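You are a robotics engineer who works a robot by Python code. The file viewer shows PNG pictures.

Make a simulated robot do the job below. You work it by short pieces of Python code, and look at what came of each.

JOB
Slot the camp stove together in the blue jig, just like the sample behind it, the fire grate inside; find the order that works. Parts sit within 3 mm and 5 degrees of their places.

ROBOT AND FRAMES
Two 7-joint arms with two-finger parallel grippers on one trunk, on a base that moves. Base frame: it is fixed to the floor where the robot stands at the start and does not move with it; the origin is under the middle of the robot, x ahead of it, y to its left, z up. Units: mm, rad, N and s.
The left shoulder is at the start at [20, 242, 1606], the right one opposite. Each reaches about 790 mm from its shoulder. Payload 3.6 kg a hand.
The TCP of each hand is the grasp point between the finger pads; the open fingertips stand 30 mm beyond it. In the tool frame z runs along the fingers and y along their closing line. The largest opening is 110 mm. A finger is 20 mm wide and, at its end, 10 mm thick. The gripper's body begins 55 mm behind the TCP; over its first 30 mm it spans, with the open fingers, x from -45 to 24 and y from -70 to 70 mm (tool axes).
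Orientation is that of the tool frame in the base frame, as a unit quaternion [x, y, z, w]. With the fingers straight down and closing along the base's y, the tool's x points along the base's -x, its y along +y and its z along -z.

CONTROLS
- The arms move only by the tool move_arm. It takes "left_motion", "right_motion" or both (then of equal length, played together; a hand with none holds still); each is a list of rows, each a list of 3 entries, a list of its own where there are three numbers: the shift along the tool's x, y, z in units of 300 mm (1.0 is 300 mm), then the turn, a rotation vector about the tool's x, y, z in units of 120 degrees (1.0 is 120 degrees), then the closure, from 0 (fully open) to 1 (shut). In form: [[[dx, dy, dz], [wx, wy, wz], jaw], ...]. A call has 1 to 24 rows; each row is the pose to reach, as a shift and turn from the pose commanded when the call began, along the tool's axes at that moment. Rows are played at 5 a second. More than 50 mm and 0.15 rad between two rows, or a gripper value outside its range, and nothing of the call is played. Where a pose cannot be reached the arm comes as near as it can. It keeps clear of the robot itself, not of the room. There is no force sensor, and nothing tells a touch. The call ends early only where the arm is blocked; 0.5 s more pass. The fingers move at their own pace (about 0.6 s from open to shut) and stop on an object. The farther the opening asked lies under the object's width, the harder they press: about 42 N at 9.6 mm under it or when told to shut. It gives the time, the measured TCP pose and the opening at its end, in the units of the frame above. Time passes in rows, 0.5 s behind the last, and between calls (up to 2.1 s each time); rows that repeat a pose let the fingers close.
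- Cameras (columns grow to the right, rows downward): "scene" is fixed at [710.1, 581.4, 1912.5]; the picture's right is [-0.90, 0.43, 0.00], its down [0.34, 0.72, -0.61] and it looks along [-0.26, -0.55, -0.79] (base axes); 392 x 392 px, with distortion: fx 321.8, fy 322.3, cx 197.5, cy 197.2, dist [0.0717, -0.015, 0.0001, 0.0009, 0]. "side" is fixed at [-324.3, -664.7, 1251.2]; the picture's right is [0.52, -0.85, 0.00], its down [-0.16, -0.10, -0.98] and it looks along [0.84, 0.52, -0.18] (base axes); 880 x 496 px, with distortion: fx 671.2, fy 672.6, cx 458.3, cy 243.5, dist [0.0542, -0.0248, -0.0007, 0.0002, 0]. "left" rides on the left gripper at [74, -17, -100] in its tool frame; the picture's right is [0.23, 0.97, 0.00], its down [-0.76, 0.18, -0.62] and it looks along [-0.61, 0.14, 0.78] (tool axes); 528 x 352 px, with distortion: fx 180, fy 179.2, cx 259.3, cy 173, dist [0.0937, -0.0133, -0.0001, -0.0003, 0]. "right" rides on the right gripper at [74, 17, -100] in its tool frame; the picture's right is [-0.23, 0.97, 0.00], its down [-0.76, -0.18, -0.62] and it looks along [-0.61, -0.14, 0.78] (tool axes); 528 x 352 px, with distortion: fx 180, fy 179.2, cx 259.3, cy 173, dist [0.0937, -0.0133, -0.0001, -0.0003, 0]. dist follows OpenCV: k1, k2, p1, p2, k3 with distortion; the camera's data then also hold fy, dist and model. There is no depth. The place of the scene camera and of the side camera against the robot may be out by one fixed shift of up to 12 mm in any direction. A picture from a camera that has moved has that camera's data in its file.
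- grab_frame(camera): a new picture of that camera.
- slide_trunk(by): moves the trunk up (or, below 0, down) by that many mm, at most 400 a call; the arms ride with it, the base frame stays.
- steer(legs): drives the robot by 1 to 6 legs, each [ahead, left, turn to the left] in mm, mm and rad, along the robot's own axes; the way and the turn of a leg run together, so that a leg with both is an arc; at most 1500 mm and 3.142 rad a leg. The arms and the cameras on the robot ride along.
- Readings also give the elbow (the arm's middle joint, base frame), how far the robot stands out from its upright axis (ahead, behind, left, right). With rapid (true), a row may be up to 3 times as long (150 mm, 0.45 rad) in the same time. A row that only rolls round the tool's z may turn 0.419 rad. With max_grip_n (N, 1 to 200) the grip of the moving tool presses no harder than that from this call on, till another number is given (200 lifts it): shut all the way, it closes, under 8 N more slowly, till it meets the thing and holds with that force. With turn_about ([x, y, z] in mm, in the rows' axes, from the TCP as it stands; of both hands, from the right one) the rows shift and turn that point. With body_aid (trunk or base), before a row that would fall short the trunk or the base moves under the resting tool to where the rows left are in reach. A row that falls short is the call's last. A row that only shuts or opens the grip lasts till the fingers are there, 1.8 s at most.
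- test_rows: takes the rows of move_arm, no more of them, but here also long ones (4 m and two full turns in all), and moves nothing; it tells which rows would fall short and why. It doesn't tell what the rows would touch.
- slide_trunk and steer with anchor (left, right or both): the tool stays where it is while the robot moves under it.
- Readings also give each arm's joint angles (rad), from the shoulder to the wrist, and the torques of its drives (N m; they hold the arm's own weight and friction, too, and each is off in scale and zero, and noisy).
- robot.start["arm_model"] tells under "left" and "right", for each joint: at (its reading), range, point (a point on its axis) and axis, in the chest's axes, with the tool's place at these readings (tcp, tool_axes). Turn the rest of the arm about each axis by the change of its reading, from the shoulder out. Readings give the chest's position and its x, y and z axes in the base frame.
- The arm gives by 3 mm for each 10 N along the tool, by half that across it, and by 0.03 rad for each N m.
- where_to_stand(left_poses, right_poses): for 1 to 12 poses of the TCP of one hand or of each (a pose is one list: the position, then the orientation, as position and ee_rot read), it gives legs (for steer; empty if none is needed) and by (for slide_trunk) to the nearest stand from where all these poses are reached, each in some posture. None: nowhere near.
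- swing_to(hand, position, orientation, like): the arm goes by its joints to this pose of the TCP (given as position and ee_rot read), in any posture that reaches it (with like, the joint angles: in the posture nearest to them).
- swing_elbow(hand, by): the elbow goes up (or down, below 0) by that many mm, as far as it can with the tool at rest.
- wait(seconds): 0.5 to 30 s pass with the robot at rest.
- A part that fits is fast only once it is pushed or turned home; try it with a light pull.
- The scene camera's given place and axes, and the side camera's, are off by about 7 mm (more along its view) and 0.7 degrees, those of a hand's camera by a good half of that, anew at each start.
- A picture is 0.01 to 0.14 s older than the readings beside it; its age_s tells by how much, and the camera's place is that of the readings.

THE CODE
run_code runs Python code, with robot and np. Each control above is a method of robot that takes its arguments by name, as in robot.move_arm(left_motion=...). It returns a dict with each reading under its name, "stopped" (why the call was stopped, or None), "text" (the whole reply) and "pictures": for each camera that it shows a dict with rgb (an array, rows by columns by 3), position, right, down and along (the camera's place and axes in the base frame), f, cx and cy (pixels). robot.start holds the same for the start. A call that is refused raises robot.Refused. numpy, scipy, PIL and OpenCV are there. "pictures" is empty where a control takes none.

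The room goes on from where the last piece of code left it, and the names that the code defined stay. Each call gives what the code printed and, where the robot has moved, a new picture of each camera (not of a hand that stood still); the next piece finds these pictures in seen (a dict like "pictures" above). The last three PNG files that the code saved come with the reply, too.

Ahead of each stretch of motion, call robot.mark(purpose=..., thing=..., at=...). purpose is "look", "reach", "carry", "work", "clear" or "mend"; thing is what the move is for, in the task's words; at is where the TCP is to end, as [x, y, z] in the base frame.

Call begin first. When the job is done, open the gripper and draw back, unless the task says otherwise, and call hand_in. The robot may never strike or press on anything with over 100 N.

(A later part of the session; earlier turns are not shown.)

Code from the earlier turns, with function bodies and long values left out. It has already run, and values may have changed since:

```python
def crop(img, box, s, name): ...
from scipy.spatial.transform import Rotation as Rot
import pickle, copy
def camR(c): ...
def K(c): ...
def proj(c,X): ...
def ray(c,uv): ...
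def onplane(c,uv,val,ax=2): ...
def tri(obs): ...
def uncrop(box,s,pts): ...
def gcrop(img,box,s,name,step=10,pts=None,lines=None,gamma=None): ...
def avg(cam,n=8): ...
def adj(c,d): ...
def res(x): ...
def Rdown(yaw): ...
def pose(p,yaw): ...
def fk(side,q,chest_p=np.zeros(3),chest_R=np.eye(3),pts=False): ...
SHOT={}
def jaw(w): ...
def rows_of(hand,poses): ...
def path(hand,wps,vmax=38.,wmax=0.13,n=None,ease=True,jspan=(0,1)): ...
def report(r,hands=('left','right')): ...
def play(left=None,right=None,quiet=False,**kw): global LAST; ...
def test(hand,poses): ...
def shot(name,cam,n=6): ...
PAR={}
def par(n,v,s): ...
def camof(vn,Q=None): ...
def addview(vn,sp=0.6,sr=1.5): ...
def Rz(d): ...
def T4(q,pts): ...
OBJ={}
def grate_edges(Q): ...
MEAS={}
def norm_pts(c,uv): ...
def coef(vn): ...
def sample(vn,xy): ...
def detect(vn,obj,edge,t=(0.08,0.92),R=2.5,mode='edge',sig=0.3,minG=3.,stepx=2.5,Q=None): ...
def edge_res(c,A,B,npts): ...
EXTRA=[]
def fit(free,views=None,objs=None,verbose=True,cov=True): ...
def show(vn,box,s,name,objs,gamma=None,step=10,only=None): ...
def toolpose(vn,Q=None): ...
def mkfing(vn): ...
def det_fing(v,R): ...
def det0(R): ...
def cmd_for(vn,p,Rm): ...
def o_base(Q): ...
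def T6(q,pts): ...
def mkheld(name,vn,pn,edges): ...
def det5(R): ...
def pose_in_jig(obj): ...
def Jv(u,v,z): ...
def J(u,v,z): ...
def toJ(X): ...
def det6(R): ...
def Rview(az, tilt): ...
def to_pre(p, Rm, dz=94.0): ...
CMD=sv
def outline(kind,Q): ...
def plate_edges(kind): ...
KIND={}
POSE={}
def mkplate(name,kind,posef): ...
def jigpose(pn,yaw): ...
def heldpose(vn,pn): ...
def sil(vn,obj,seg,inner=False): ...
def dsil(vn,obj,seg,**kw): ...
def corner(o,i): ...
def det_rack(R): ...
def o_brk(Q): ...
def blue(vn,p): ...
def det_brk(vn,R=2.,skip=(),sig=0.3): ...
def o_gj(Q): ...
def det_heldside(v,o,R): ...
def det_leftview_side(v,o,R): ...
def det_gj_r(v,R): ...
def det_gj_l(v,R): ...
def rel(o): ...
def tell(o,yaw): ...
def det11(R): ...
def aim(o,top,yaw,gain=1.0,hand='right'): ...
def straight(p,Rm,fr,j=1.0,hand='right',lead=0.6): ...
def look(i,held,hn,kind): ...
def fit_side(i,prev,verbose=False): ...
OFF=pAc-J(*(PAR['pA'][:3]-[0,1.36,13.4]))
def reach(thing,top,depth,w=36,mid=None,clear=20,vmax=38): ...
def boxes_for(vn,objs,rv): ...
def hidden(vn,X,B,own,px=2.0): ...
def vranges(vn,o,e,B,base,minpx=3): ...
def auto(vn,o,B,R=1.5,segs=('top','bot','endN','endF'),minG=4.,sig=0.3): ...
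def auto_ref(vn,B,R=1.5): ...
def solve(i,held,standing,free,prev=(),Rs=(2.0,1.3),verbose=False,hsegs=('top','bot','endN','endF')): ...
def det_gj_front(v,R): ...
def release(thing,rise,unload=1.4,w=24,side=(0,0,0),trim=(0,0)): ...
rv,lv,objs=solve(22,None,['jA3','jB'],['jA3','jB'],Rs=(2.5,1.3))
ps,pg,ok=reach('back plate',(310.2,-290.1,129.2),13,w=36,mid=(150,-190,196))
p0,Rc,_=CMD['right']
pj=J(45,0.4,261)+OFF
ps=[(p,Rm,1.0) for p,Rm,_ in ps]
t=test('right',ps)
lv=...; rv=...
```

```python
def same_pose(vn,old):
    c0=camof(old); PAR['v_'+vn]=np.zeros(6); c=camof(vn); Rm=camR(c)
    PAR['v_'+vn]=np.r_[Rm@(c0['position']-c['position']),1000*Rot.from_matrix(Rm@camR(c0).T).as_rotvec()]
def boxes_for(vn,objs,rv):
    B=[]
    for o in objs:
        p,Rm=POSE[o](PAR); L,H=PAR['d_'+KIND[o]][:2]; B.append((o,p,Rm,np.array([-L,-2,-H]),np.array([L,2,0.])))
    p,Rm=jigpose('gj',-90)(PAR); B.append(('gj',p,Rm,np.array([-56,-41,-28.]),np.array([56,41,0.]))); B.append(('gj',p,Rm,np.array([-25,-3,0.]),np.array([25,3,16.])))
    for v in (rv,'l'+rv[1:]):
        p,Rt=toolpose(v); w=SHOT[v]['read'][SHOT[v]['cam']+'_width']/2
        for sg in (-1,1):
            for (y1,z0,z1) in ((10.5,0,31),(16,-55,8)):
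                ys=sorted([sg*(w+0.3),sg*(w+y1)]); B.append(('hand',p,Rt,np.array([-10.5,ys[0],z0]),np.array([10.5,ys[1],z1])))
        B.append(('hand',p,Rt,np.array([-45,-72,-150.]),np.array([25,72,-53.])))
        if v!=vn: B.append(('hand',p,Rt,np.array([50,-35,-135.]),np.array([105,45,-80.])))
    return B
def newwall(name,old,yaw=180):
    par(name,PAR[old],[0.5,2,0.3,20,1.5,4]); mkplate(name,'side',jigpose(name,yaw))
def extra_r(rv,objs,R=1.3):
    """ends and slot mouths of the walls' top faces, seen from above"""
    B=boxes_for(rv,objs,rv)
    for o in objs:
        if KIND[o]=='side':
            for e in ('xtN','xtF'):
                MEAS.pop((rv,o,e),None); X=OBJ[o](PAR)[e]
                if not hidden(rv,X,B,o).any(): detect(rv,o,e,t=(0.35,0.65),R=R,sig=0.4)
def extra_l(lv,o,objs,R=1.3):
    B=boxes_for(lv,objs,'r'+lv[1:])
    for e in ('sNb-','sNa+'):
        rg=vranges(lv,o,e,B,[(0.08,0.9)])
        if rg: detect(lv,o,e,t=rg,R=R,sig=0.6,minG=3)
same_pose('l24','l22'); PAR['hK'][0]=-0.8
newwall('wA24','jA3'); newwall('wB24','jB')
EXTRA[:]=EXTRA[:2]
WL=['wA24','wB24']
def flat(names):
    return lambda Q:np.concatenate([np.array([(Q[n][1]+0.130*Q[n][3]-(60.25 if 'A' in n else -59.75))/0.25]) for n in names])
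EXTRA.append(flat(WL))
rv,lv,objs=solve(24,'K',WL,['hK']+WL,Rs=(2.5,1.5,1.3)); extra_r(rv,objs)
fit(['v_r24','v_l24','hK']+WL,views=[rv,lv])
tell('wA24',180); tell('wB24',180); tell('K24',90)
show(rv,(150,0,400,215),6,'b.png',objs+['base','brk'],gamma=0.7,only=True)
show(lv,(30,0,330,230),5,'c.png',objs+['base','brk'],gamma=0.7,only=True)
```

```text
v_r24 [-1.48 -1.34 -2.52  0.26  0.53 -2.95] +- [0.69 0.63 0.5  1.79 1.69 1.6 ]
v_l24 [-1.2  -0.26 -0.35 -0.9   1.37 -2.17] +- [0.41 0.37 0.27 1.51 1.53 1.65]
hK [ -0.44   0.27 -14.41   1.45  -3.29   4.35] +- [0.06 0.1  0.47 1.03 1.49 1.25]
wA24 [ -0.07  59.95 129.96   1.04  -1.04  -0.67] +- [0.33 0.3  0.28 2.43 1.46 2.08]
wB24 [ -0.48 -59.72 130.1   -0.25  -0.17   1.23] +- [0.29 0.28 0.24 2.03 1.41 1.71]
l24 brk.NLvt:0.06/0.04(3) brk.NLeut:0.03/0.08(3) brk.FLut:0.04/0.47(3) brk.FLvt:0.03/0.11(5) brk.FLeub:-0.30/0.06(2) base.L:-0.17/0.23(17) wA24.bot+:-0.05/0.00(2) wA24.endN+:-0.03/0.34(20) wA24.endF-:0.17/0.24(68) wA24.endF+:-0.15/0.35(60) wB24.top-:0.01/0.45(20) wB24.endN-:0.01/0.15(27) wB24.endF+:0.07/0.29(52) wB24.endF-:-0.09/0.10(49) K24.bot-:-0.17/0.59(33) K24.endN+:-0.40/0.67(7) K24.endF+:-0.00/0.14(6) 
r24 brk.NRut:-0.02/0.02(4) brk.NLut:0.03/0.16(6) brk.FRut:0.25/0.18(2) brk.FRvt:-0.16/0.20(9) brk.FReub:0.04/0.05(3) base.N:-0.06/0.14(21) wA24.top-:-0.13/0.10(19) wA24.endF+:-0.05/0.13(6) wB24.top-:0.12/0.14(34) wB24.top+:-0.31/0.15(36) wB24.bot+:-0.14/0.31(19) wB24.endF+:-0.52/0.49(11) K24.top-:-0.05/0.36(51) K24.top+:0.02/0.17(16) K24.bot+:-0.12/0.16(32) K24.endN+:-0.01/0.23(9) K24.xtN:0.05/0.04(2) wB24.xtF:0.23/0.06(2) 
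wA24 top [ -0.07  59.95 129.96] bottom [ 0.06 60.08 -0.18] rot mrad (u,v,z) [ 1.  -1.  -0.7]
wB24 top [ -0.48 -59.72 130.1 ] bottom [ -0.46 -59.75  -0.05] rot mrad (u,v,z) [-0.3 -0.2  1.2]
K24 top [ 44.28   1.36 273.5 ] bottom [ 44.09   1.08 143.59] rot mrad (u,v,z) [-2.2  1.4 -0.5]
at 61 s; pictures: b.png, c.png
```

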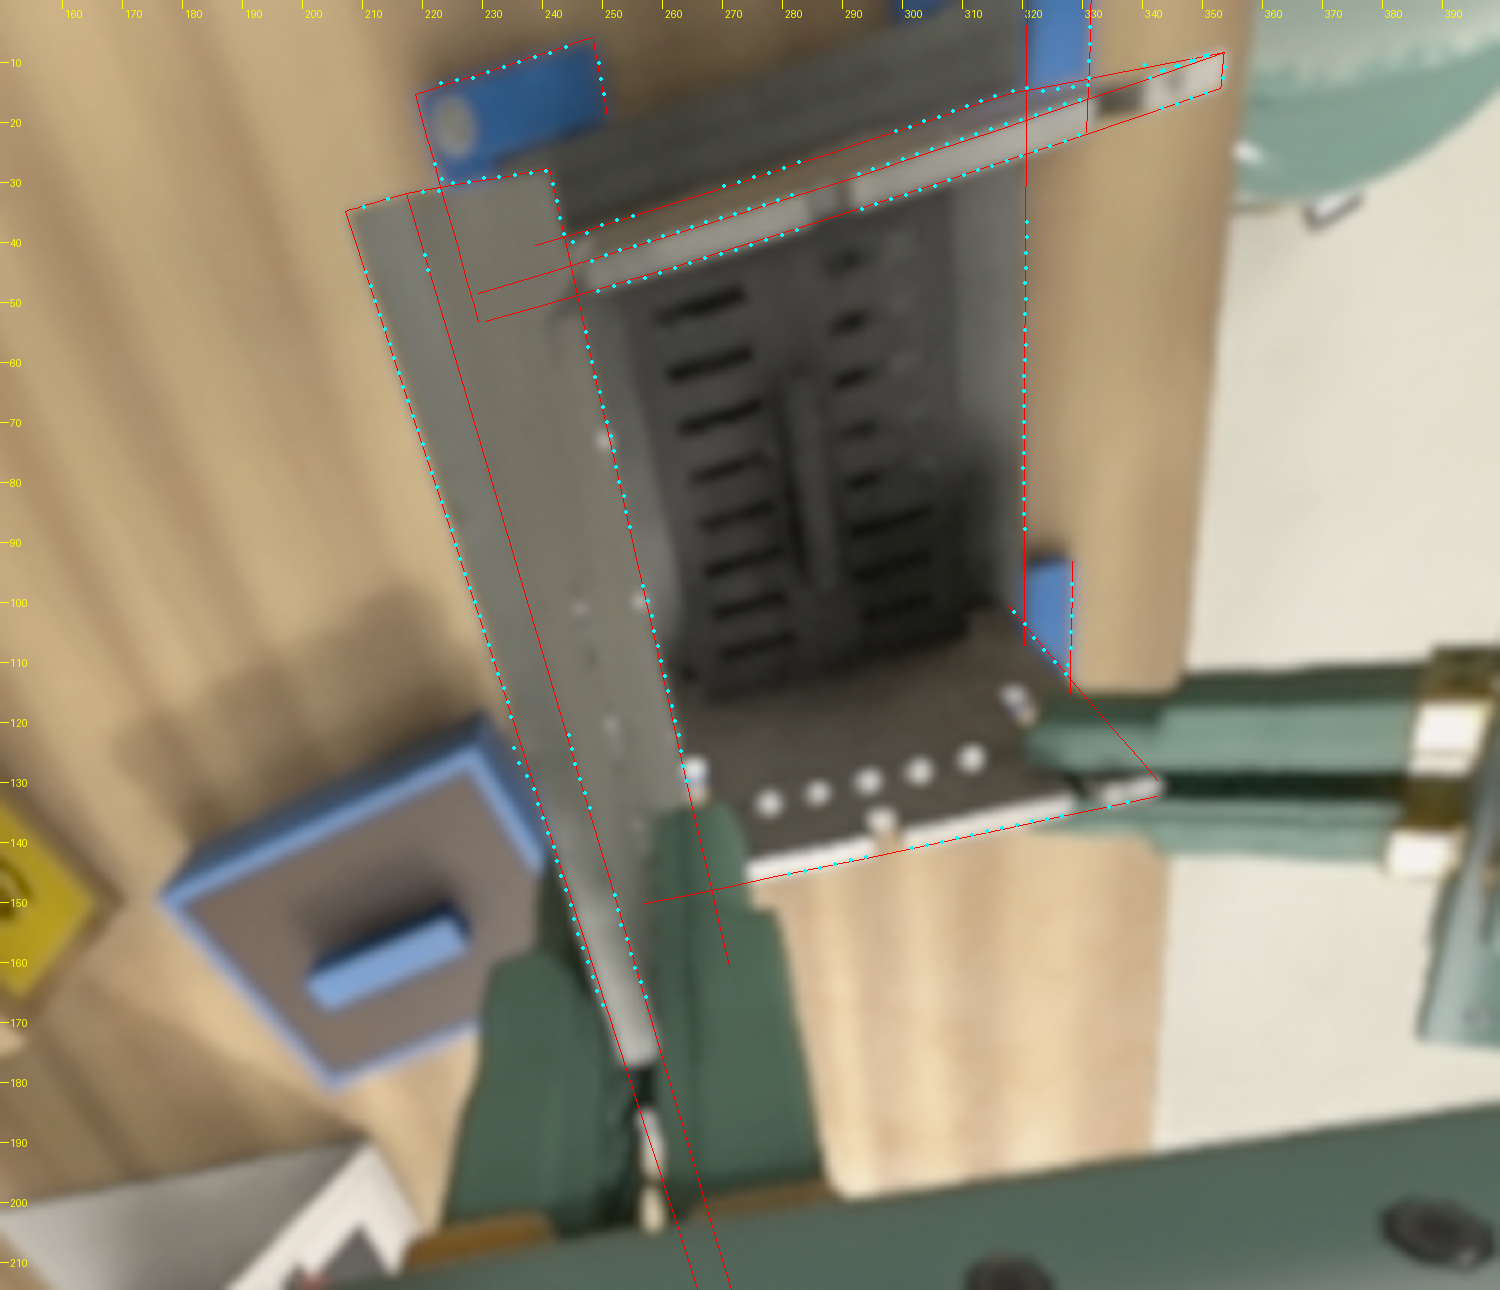

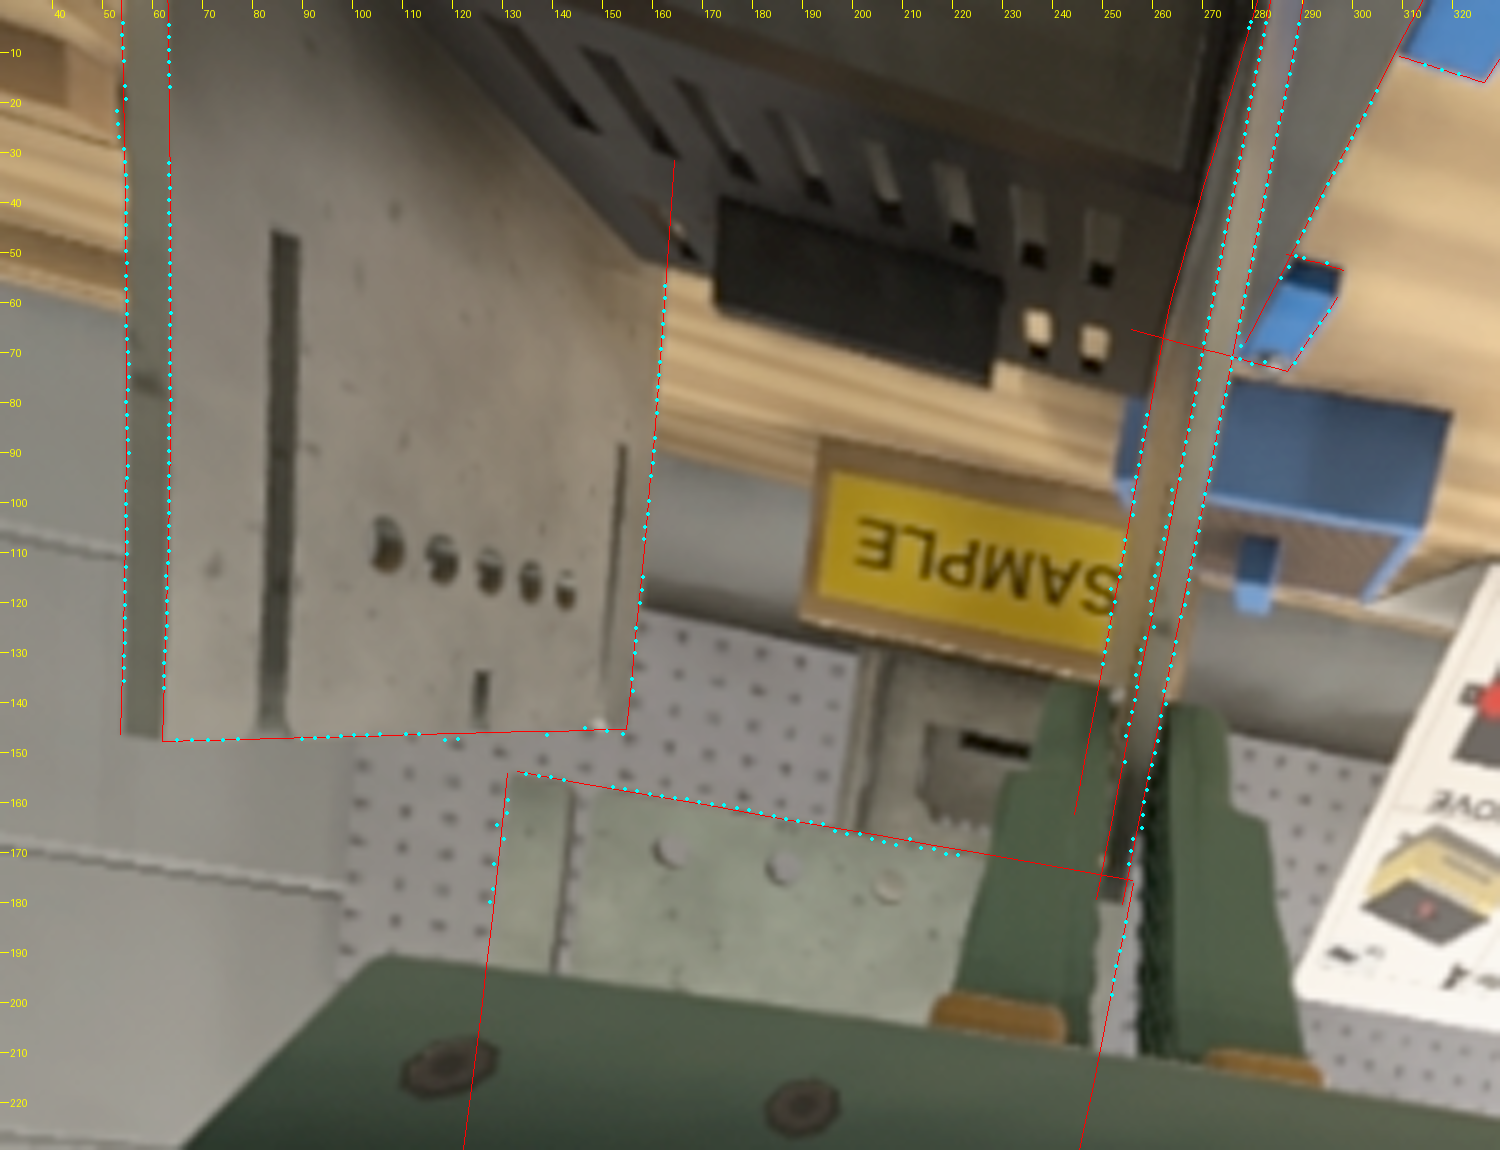

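```python
def step_front(i,prev,held,hn,walls_old,standing=()):
    rv,lv='r%d'%i,'l%d'%i
    shot(rv,'right'); addview(rv,1.5,3); shot(lv,'left'); addview(lv,1.5,3); shot('sc%d'%i,'scene',3)
    mkplate(held+str(i),'front',heldpose(rv,hn)); same_pose(lv,'l%d'%prev[-1])
    PAR['v_'+rv]=PAR['v_r%d'%prev[-1]]*0.6
    det_brk(rv,3.5); fit(['v_'+rv],views=[rv],objs=['brk'],verbose=False)
    WL=['wA%d'%i,'wB%d'%i]; newwall(WL[0],walls_old[0]); newwall(WL[1],walls_old[1]); EXTRA[2:]=[flat(WL)]
    _,_,objs=solve(i,held,WL+list(standing),WL,Rs=(3,2)); _,_,objs=solve(i,held,WL+list(standing),[hn]+WL,prev=prev,Rs=(1.3,)); extra_r(rv,objs)
    vs=[rv,lv]+['%s%d'%(a,k) for k in prev for a in 'rl']; fit(['v_'+v for v in vs]+[hn]+WL,views=vs,verbose=False)
    tell(WL[0],180); tell(WL[1],180); tell(held+str(i),90); print(PAR[hn])
    return rv,lv,objs,WL
p,Rm=aim('K24',(44.72,0.12,262.2),90-0.17)
print('cmd change J',(p-CMD['right'][0])@Rz(PAR['jig'][3]))
r=play(right=straight(p,Rm,[0.5,0.85,1.0]))
rv,lv,objs,WL=step_front(25,[24],'K','hK',['wA24','wB24'])
show(rv,(190,0,370,160),7,'b.png',objs+['base','brk'],gamma=0.7,only=True)
gcrop(SHOT[rv]['rgb'],(215,15,285,75),16,'a.png',gamma=0.7)
gcrop(SHOT[lv]['rgb'],(110,115,190,185),14,'c.png',gamma=1.0)
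```

```text
cmd change J [  0.464  -1.219 -11.3  ]
right pos [ 490.9  101.3 1108. ] J [ 45.693   0.554 250.201] read-cmd [-0.067 -0.732  0.105] drot mrad [-4.944 -2.256  4.216] w 3.8
   q [1.131, 0.712, -1.066, 1.854, 2.105, -2.307, 1.089] tau [13.36, 3.26, 6.86, 4.4, 0.44, -0.18, 0.18] elbow [593.3, -160.4, 1231.1]
t 62.3 stopped None chest [100.9, -159.2, 1340.0] base [91.5, -174.9, 1.042]
wA25 top [ -0.1   59.92 129.97] bottom [ 0.02 60.09 -0.17] rot mrad (u,v,z) [ 1.3 -1.  -2.4]
wB25 top [ -0.33 -59.79 129.98] bottom [ -0.27 -59.8   -0.16] rot mrad (u,v,z) [-0.  -0.5  0.9]
K25 top [ 45.74   0.93 263.17] bottom [ 45.66   1.4  133.26] rot mrad (u,v,z) [3.7 0.6 0.7]
[ -0.439   0.257 -14.298   0.969  -3.797   4.075]
at 62 s; pictures: scene, right, side, b.png, a.png, c.png
```

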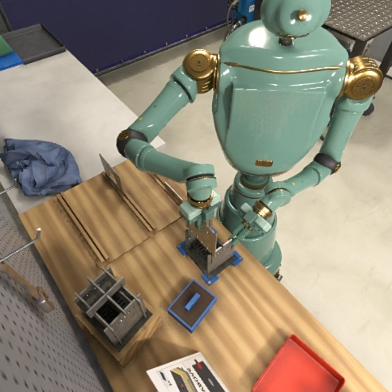

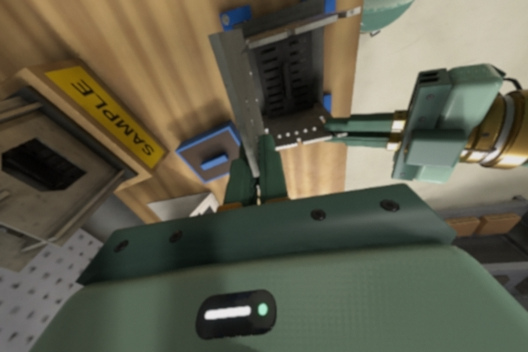

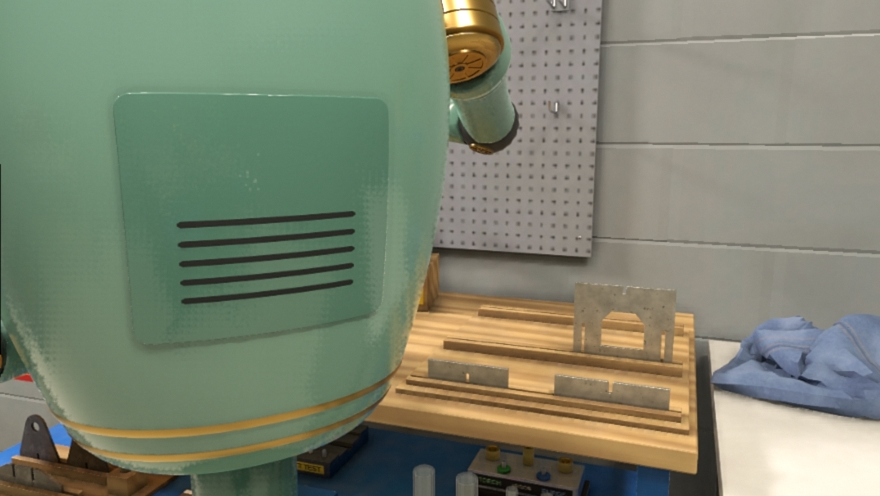

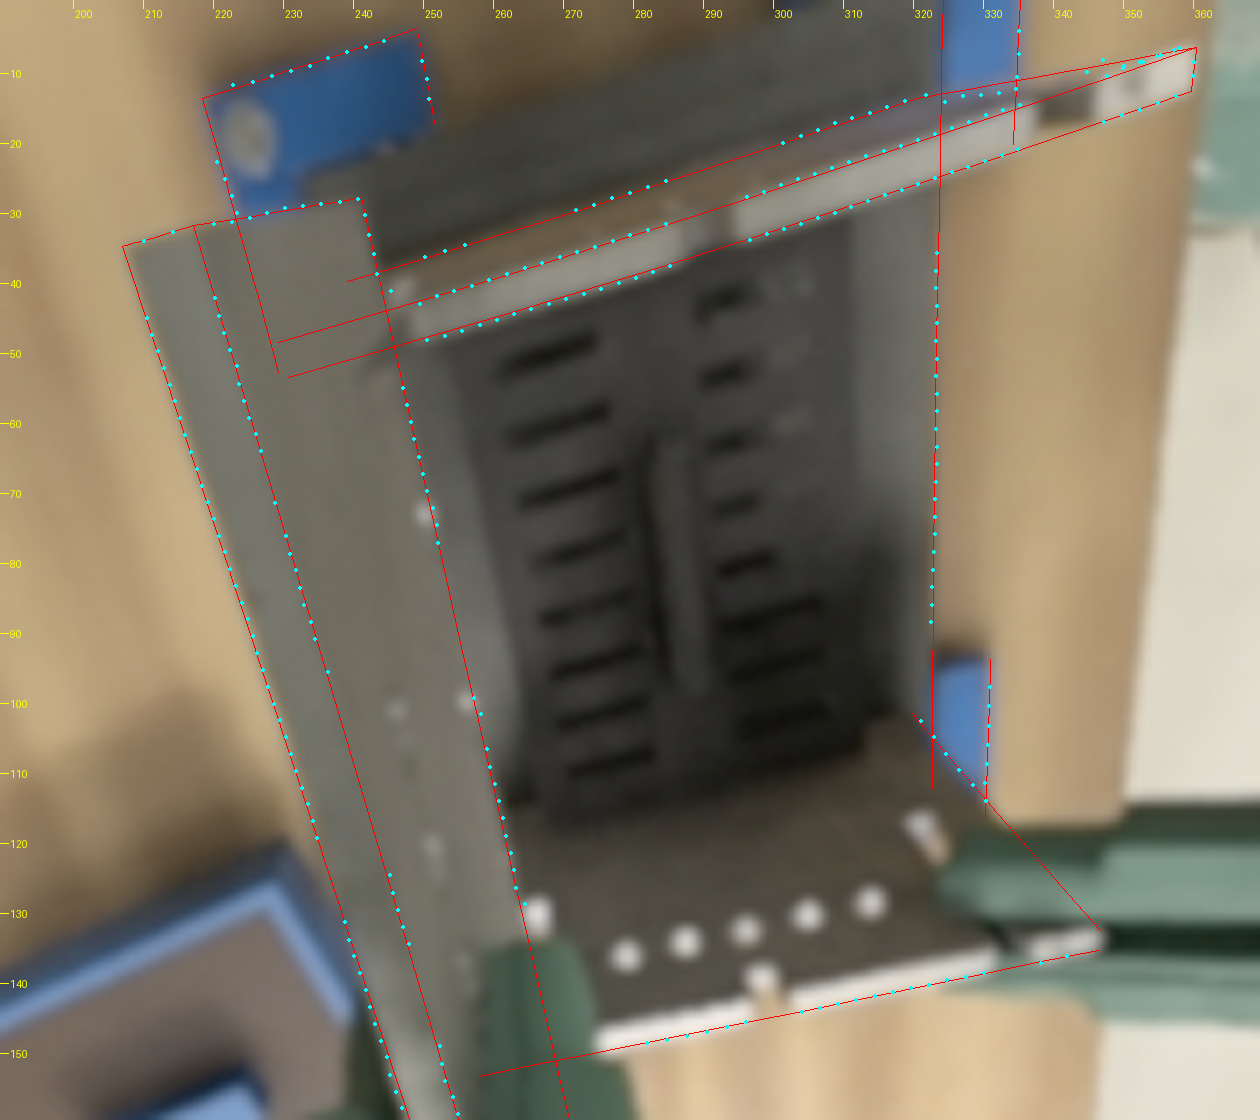

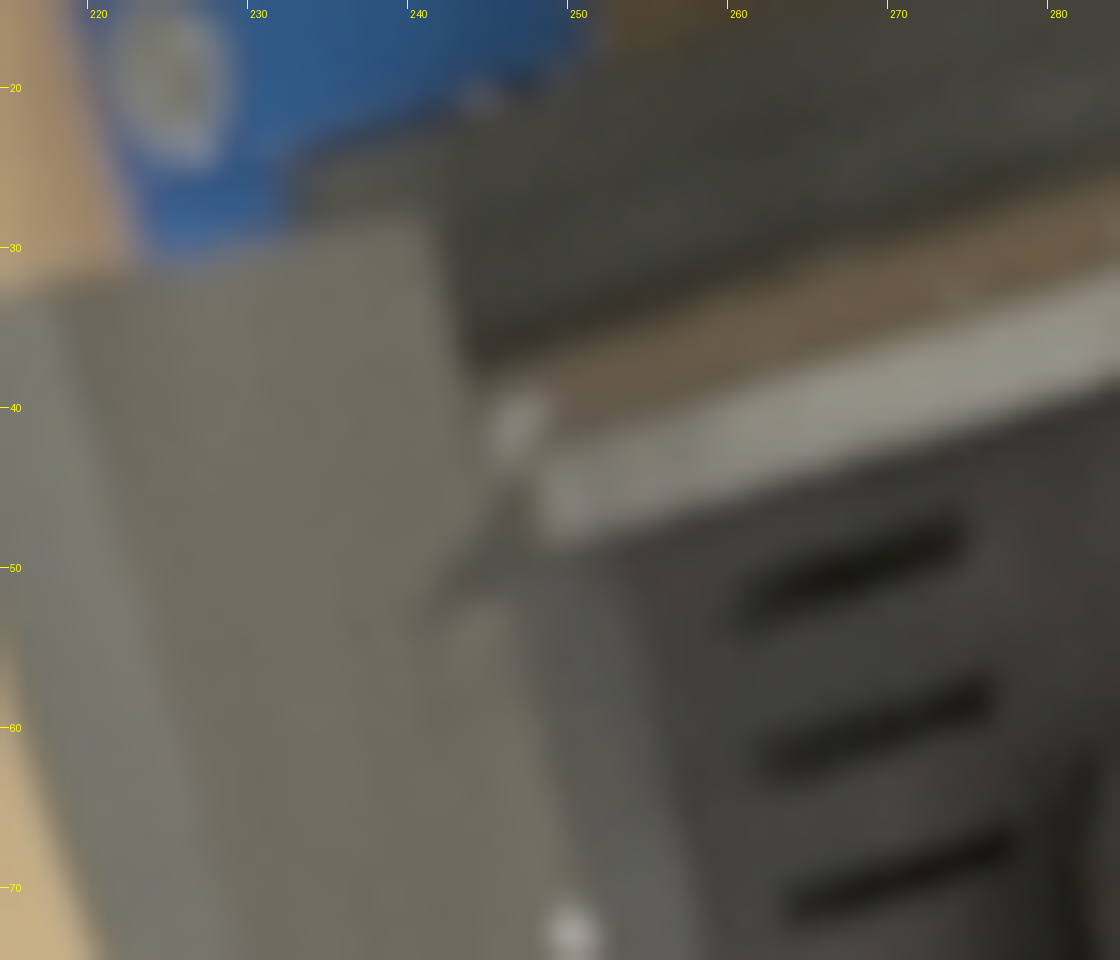

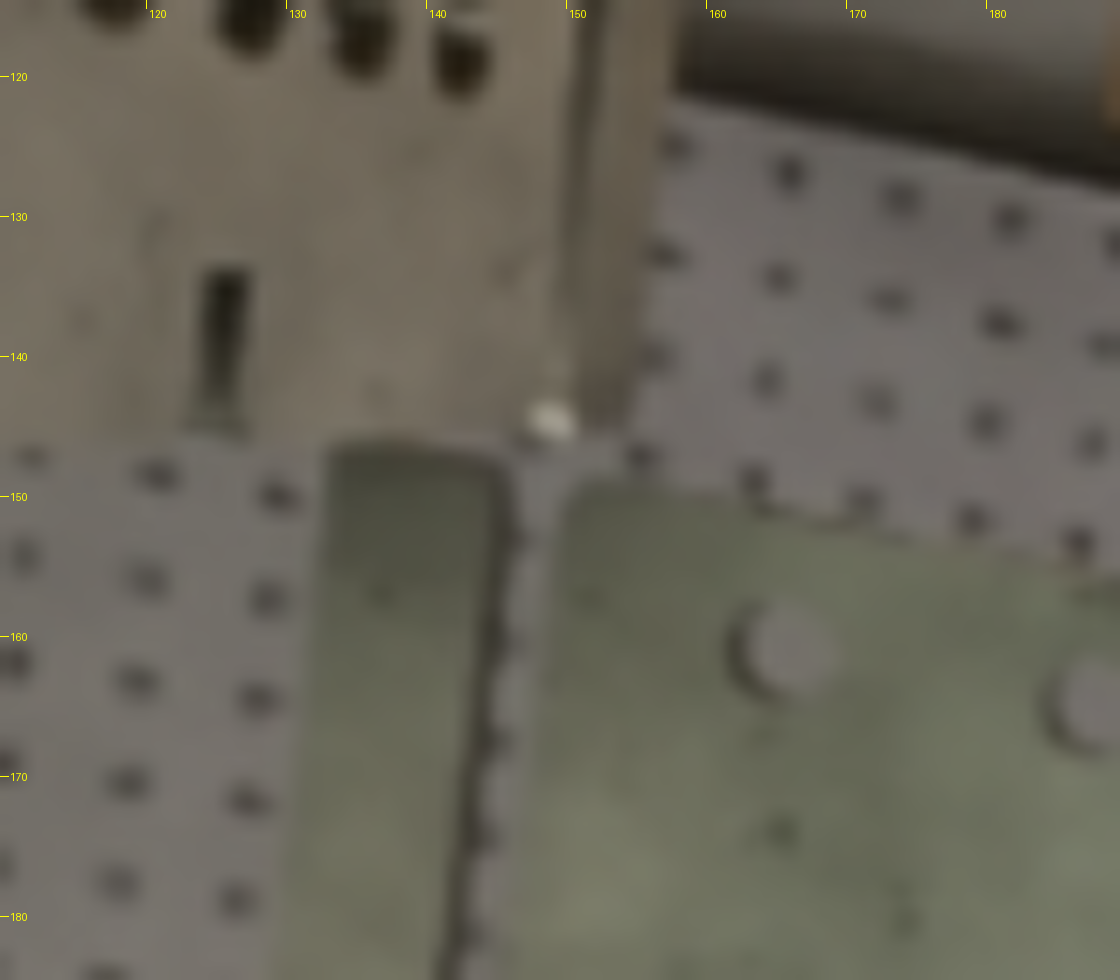

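```python
p,Rm=aim('K25',(44.78,0.05,261.8),90-0.1)
print('cmd change J',(p-CMD['right'][0])@Rz(PAR['jig'][3]))
r=play(right=[(p,Rm,1.0)])
rv,lv,objs,WL=step_front(26,[24,25],'K','hK',WL)
gcrop(SHOT[rv]['rgb'],(215,15,285,75),16,'a.png',gamma=0.7)
gcrop(SHOT[lv]['rgb'],(110,115,190,185),14,'c.png',gamma=1.0)
```

```text
cmd change J [-0.947 -0.924 -1.373]
right pos [ 489.8  100.3 1104.2] J [ 44.394  -0.17  246.401] read-cmd [-0.455 -0.616 -2.322] drot mrad [-1.507 -0.81   6.683] w 3.8
   q [1.124, 0.714, -1.066, 1.859, 2.098, -2.302, 1.089] tau [13.29, 3.49, 6.82, 4.3, 0.41, -0.17, 0.15] elbow [592.4, -163.2, 1233.5]
t 62.8 stopped None chest [100.9, -159.2, 1340.0] base [91.5, -174.9, 1.042]
wA26 top [  0.01  59.93 129.96] bottom [ 0.14 60.08 -0.18] rot mrad (u,v,z) [ 1.1 -1.  -2.6]
wB26 top [ -0.37 -59.77 129.97] bottom [ -0.33 -59.84  -0.17] rot mrad (u,v,z) [-0.5 -0.3  1. ]
K26 top [ 44.52   0.3  261.13] bottom [ 44.38   0.81 131.22] rot mrad (u,v,z) [3.9 1.1 0.7]
[ -0.434   0.239 -14.207   0.713  -4.094   3.987]
at 63 s; pictures: scene, side, a.png, c.png
```

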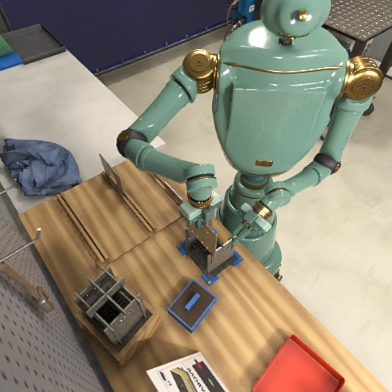

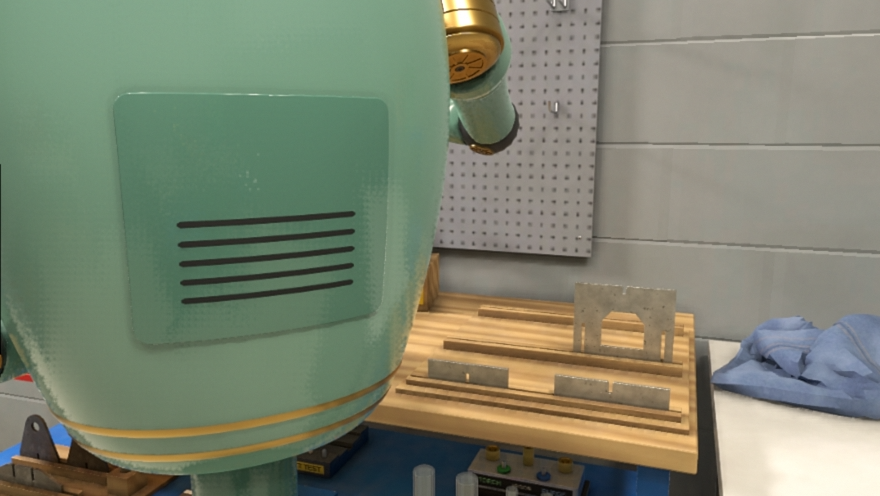

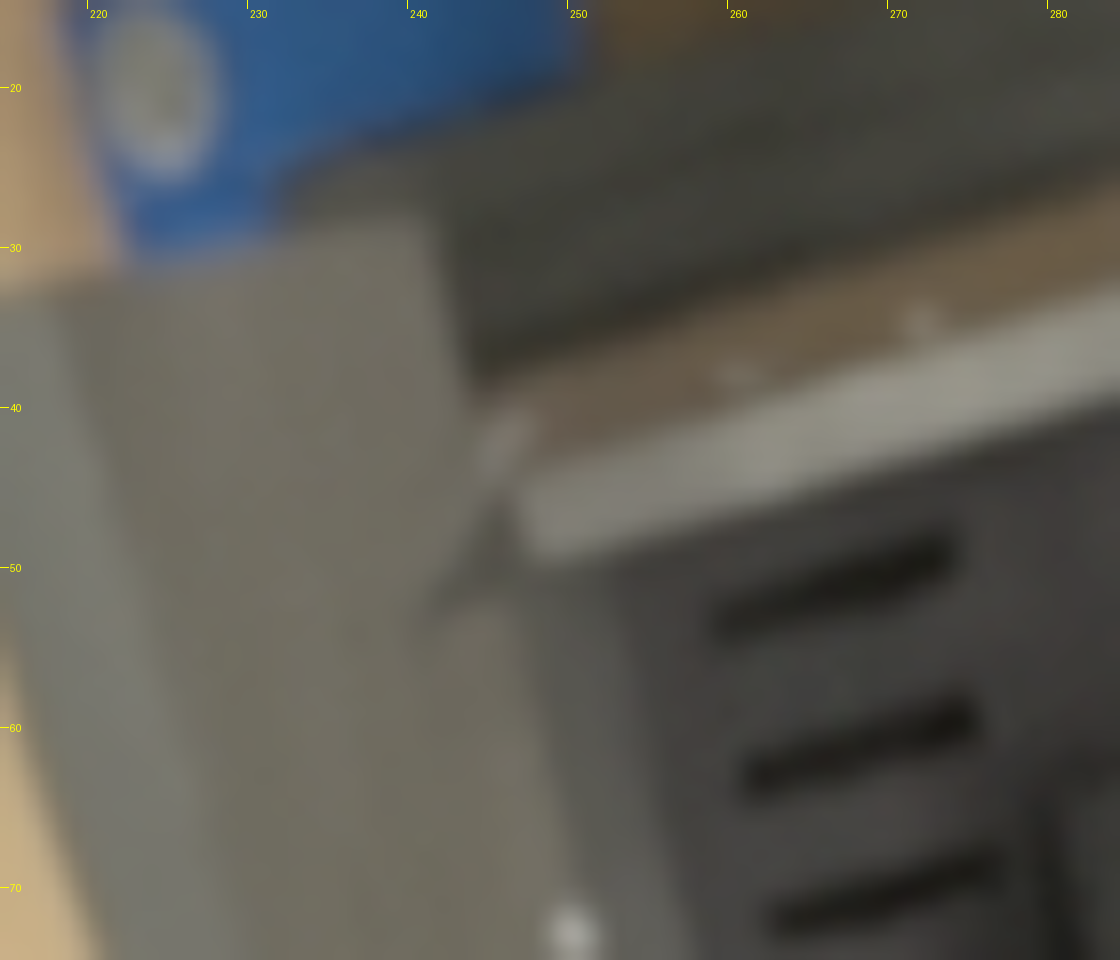

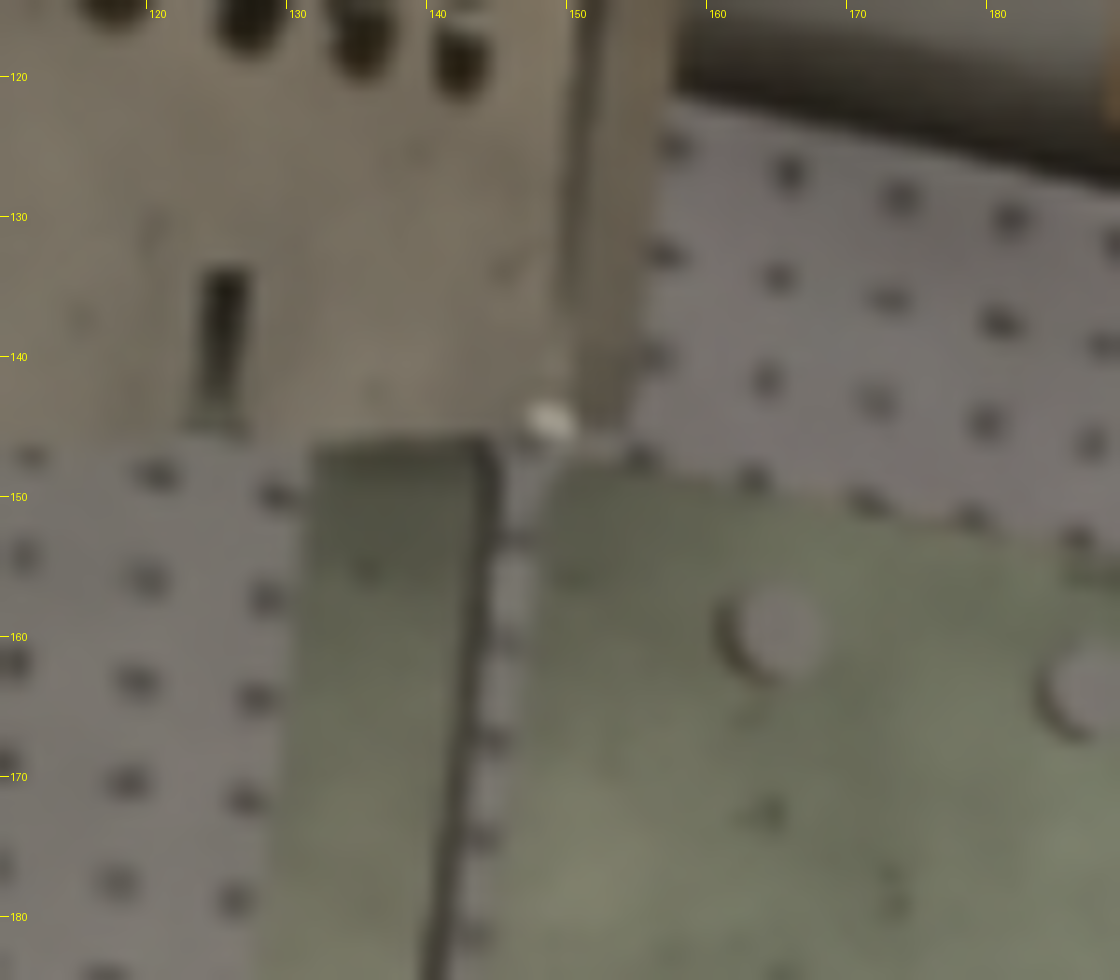

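```python
p0,Rc,_=CMD['right']; d=Jv(0.35,-0.65,0)
robot.mark(purpose='work',thing='back plate',at=[float(a) for a in p0+d+[0,0,-131.2]])
r=play(right=[(p0+d+[0,0,-z],Rc,1.0) for z in (0.6,2.2,4.5,8.5,14)])
rv,lv,objs,WL=step_front(27,[25,26],'K','hK',WL)
gcrop(SHOT[rv]['rgb'],(190,0,390,170),6,'a.png',gamma=0.7)
gcrop(SHOT[lv]['rgb'],(40,60,300,210),5,'c.png',gamma=0.8)
```

```text
right pos [ 490.2  100.8 1090.6] J [ 44.897   0.226 232.801] read-cmd [-0.543  0.437 -1.922] drot mrad [-5.878  0.118  3.868] w 3.8
   q [1.089, 0.71, -1.063, 1.85, 2.054, -2.283, 1.065] tau [13.5, 2.19, 6.04, 4.81, 0.52, -0.11, 0.13] elbow [590.0, -164.2, 1224.3]
t 64.3 stopped None chest [101.0, -159.2, 1340.0] base [91.5, -174.9, 1.042]
wA27 top [  0.05  59.58 129.97] bottom [ 0.17 60.06 -0.17] rot mrad (u,v,z) [ 3.7 -0.9 -1.1]
wB27 top [ -0.59 -59.48 130.1 ] bottom [ -0.55 -59.73  -0.04] rot mrad (u,v,z) [-1.9 -0.3  1.1]
K27 top [ 43.86  -0.95 247.3 ] bottom [ 44.05  -0.94 117.39] rot mrad (u,v,z) [ 0.1 -1.5 -1.2]
[ -0.435   0.25  -14.202   0.662  -3.728   3.811]
at 64 s; pictures: scene, right, side, a.png, c.png
```

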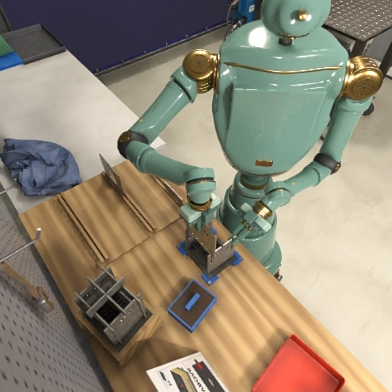

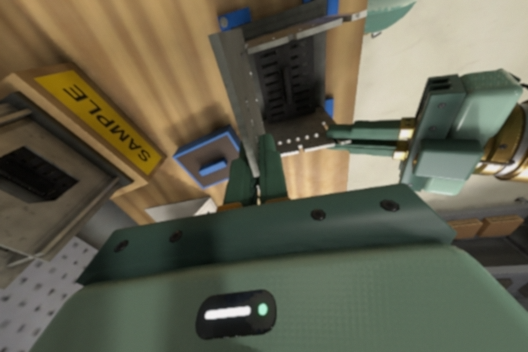

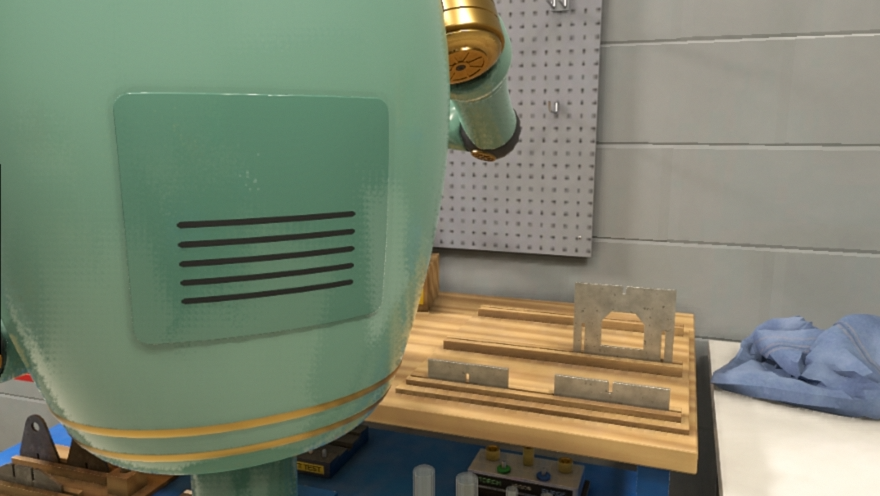

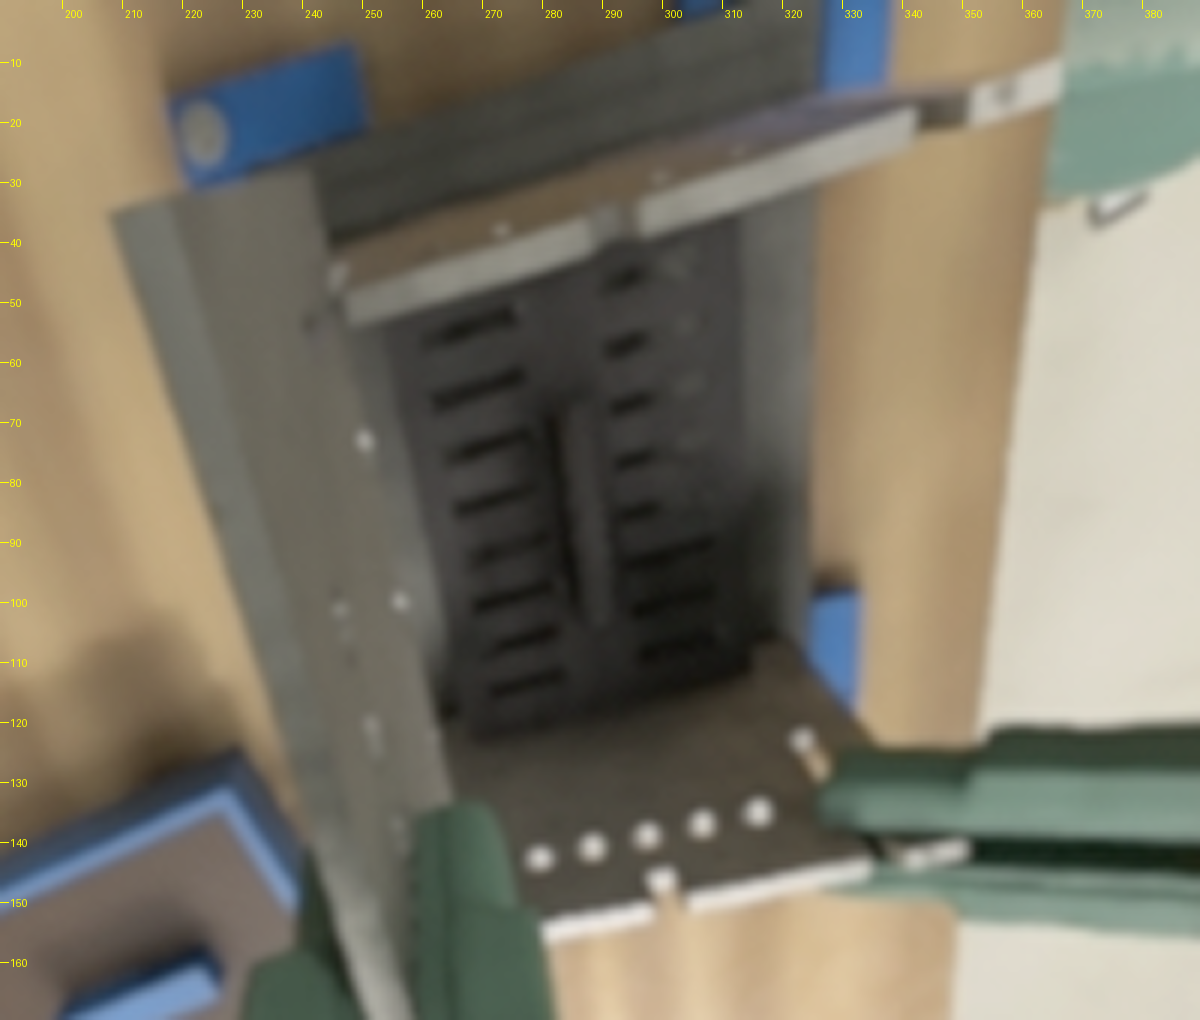

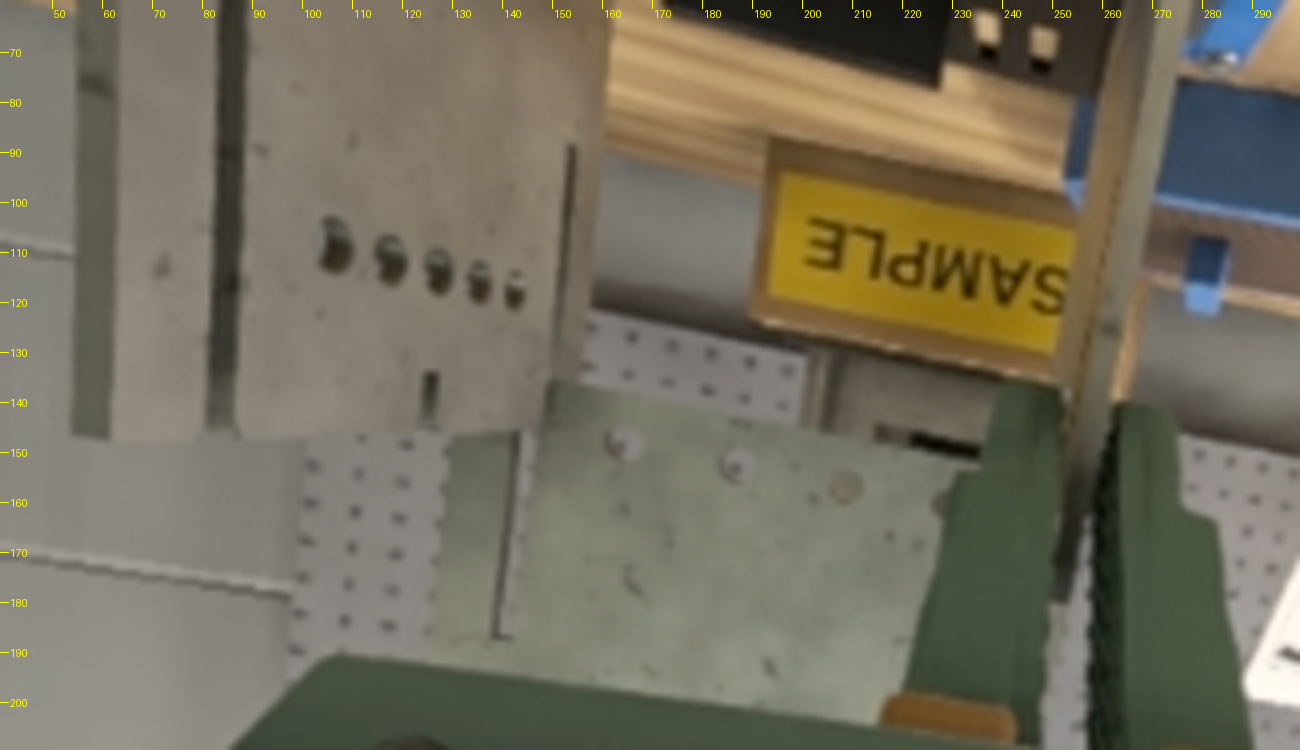

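```python
p,Rm=aim('K27',(44.7,0.0,130+66.3),90-0.1)
print('cmd change J',(p-CMD['right'][0])@Rz(PAR['jig'][3]))
r=play(right=straight(p,Rm,[0.1,0.28,0.5,0.72,0.9,1.0],lead=0.28))
rv,lv,objs,WL=step_front(28,[26,27],'K','hK',WL)
show(rv,(190,0,430,190),6,'a.png',objs+['base','brk'],gamma=0.7,only=True)
show(lv,(40,30,300,210),5,'c.png',objs+['base','brk'],gamma=0.8,only=True)
```

```text
cmd change J [  0.826   0.952 -51.006]
right pos [ 490.4  101.4 1039.4] J [ 45.229   0.765 181.601] read-cmd [-0.931 -0.078 -2.116] drot mrad [-4.197  0.209  7.219] w 3.8
   q [0.962, 0.679, -1.037, 1.796, 1.873, -2.189, 0.946] tau [12.91, 3.85, 6.64, 5.88, 0.27, -0.1, 0.1] elbow [577.5, -170.1, 1194.0]
t 65.7 stopped None chest [100.9, -159.1, 1340.0] base [91.5, -174.9, 1.042]
wA28 top [  0.17  59.76 129.78] bottom [ 0.31 60.09 -0.36] rot mrad (u,v,z) [ 2.5 -1.  -2.5]
wB28 top [ -0.35 -59.87 130.07] bottom [ -0.31 -59.66  -0.07] rot mrad (u,v,z) [ 1.6 -0.3  0.9]
K28 top [ 44.91   0.51 198.09] bottom [44.45  0.04 68.18] rot mrad (u,v,z) [-3.6  3.6 -2.8]
[ -0.436   0.216 -14.073   0.742  -3.49    4.042]
at 66 s; pictures: scene, right, side, a.png, c.png
```

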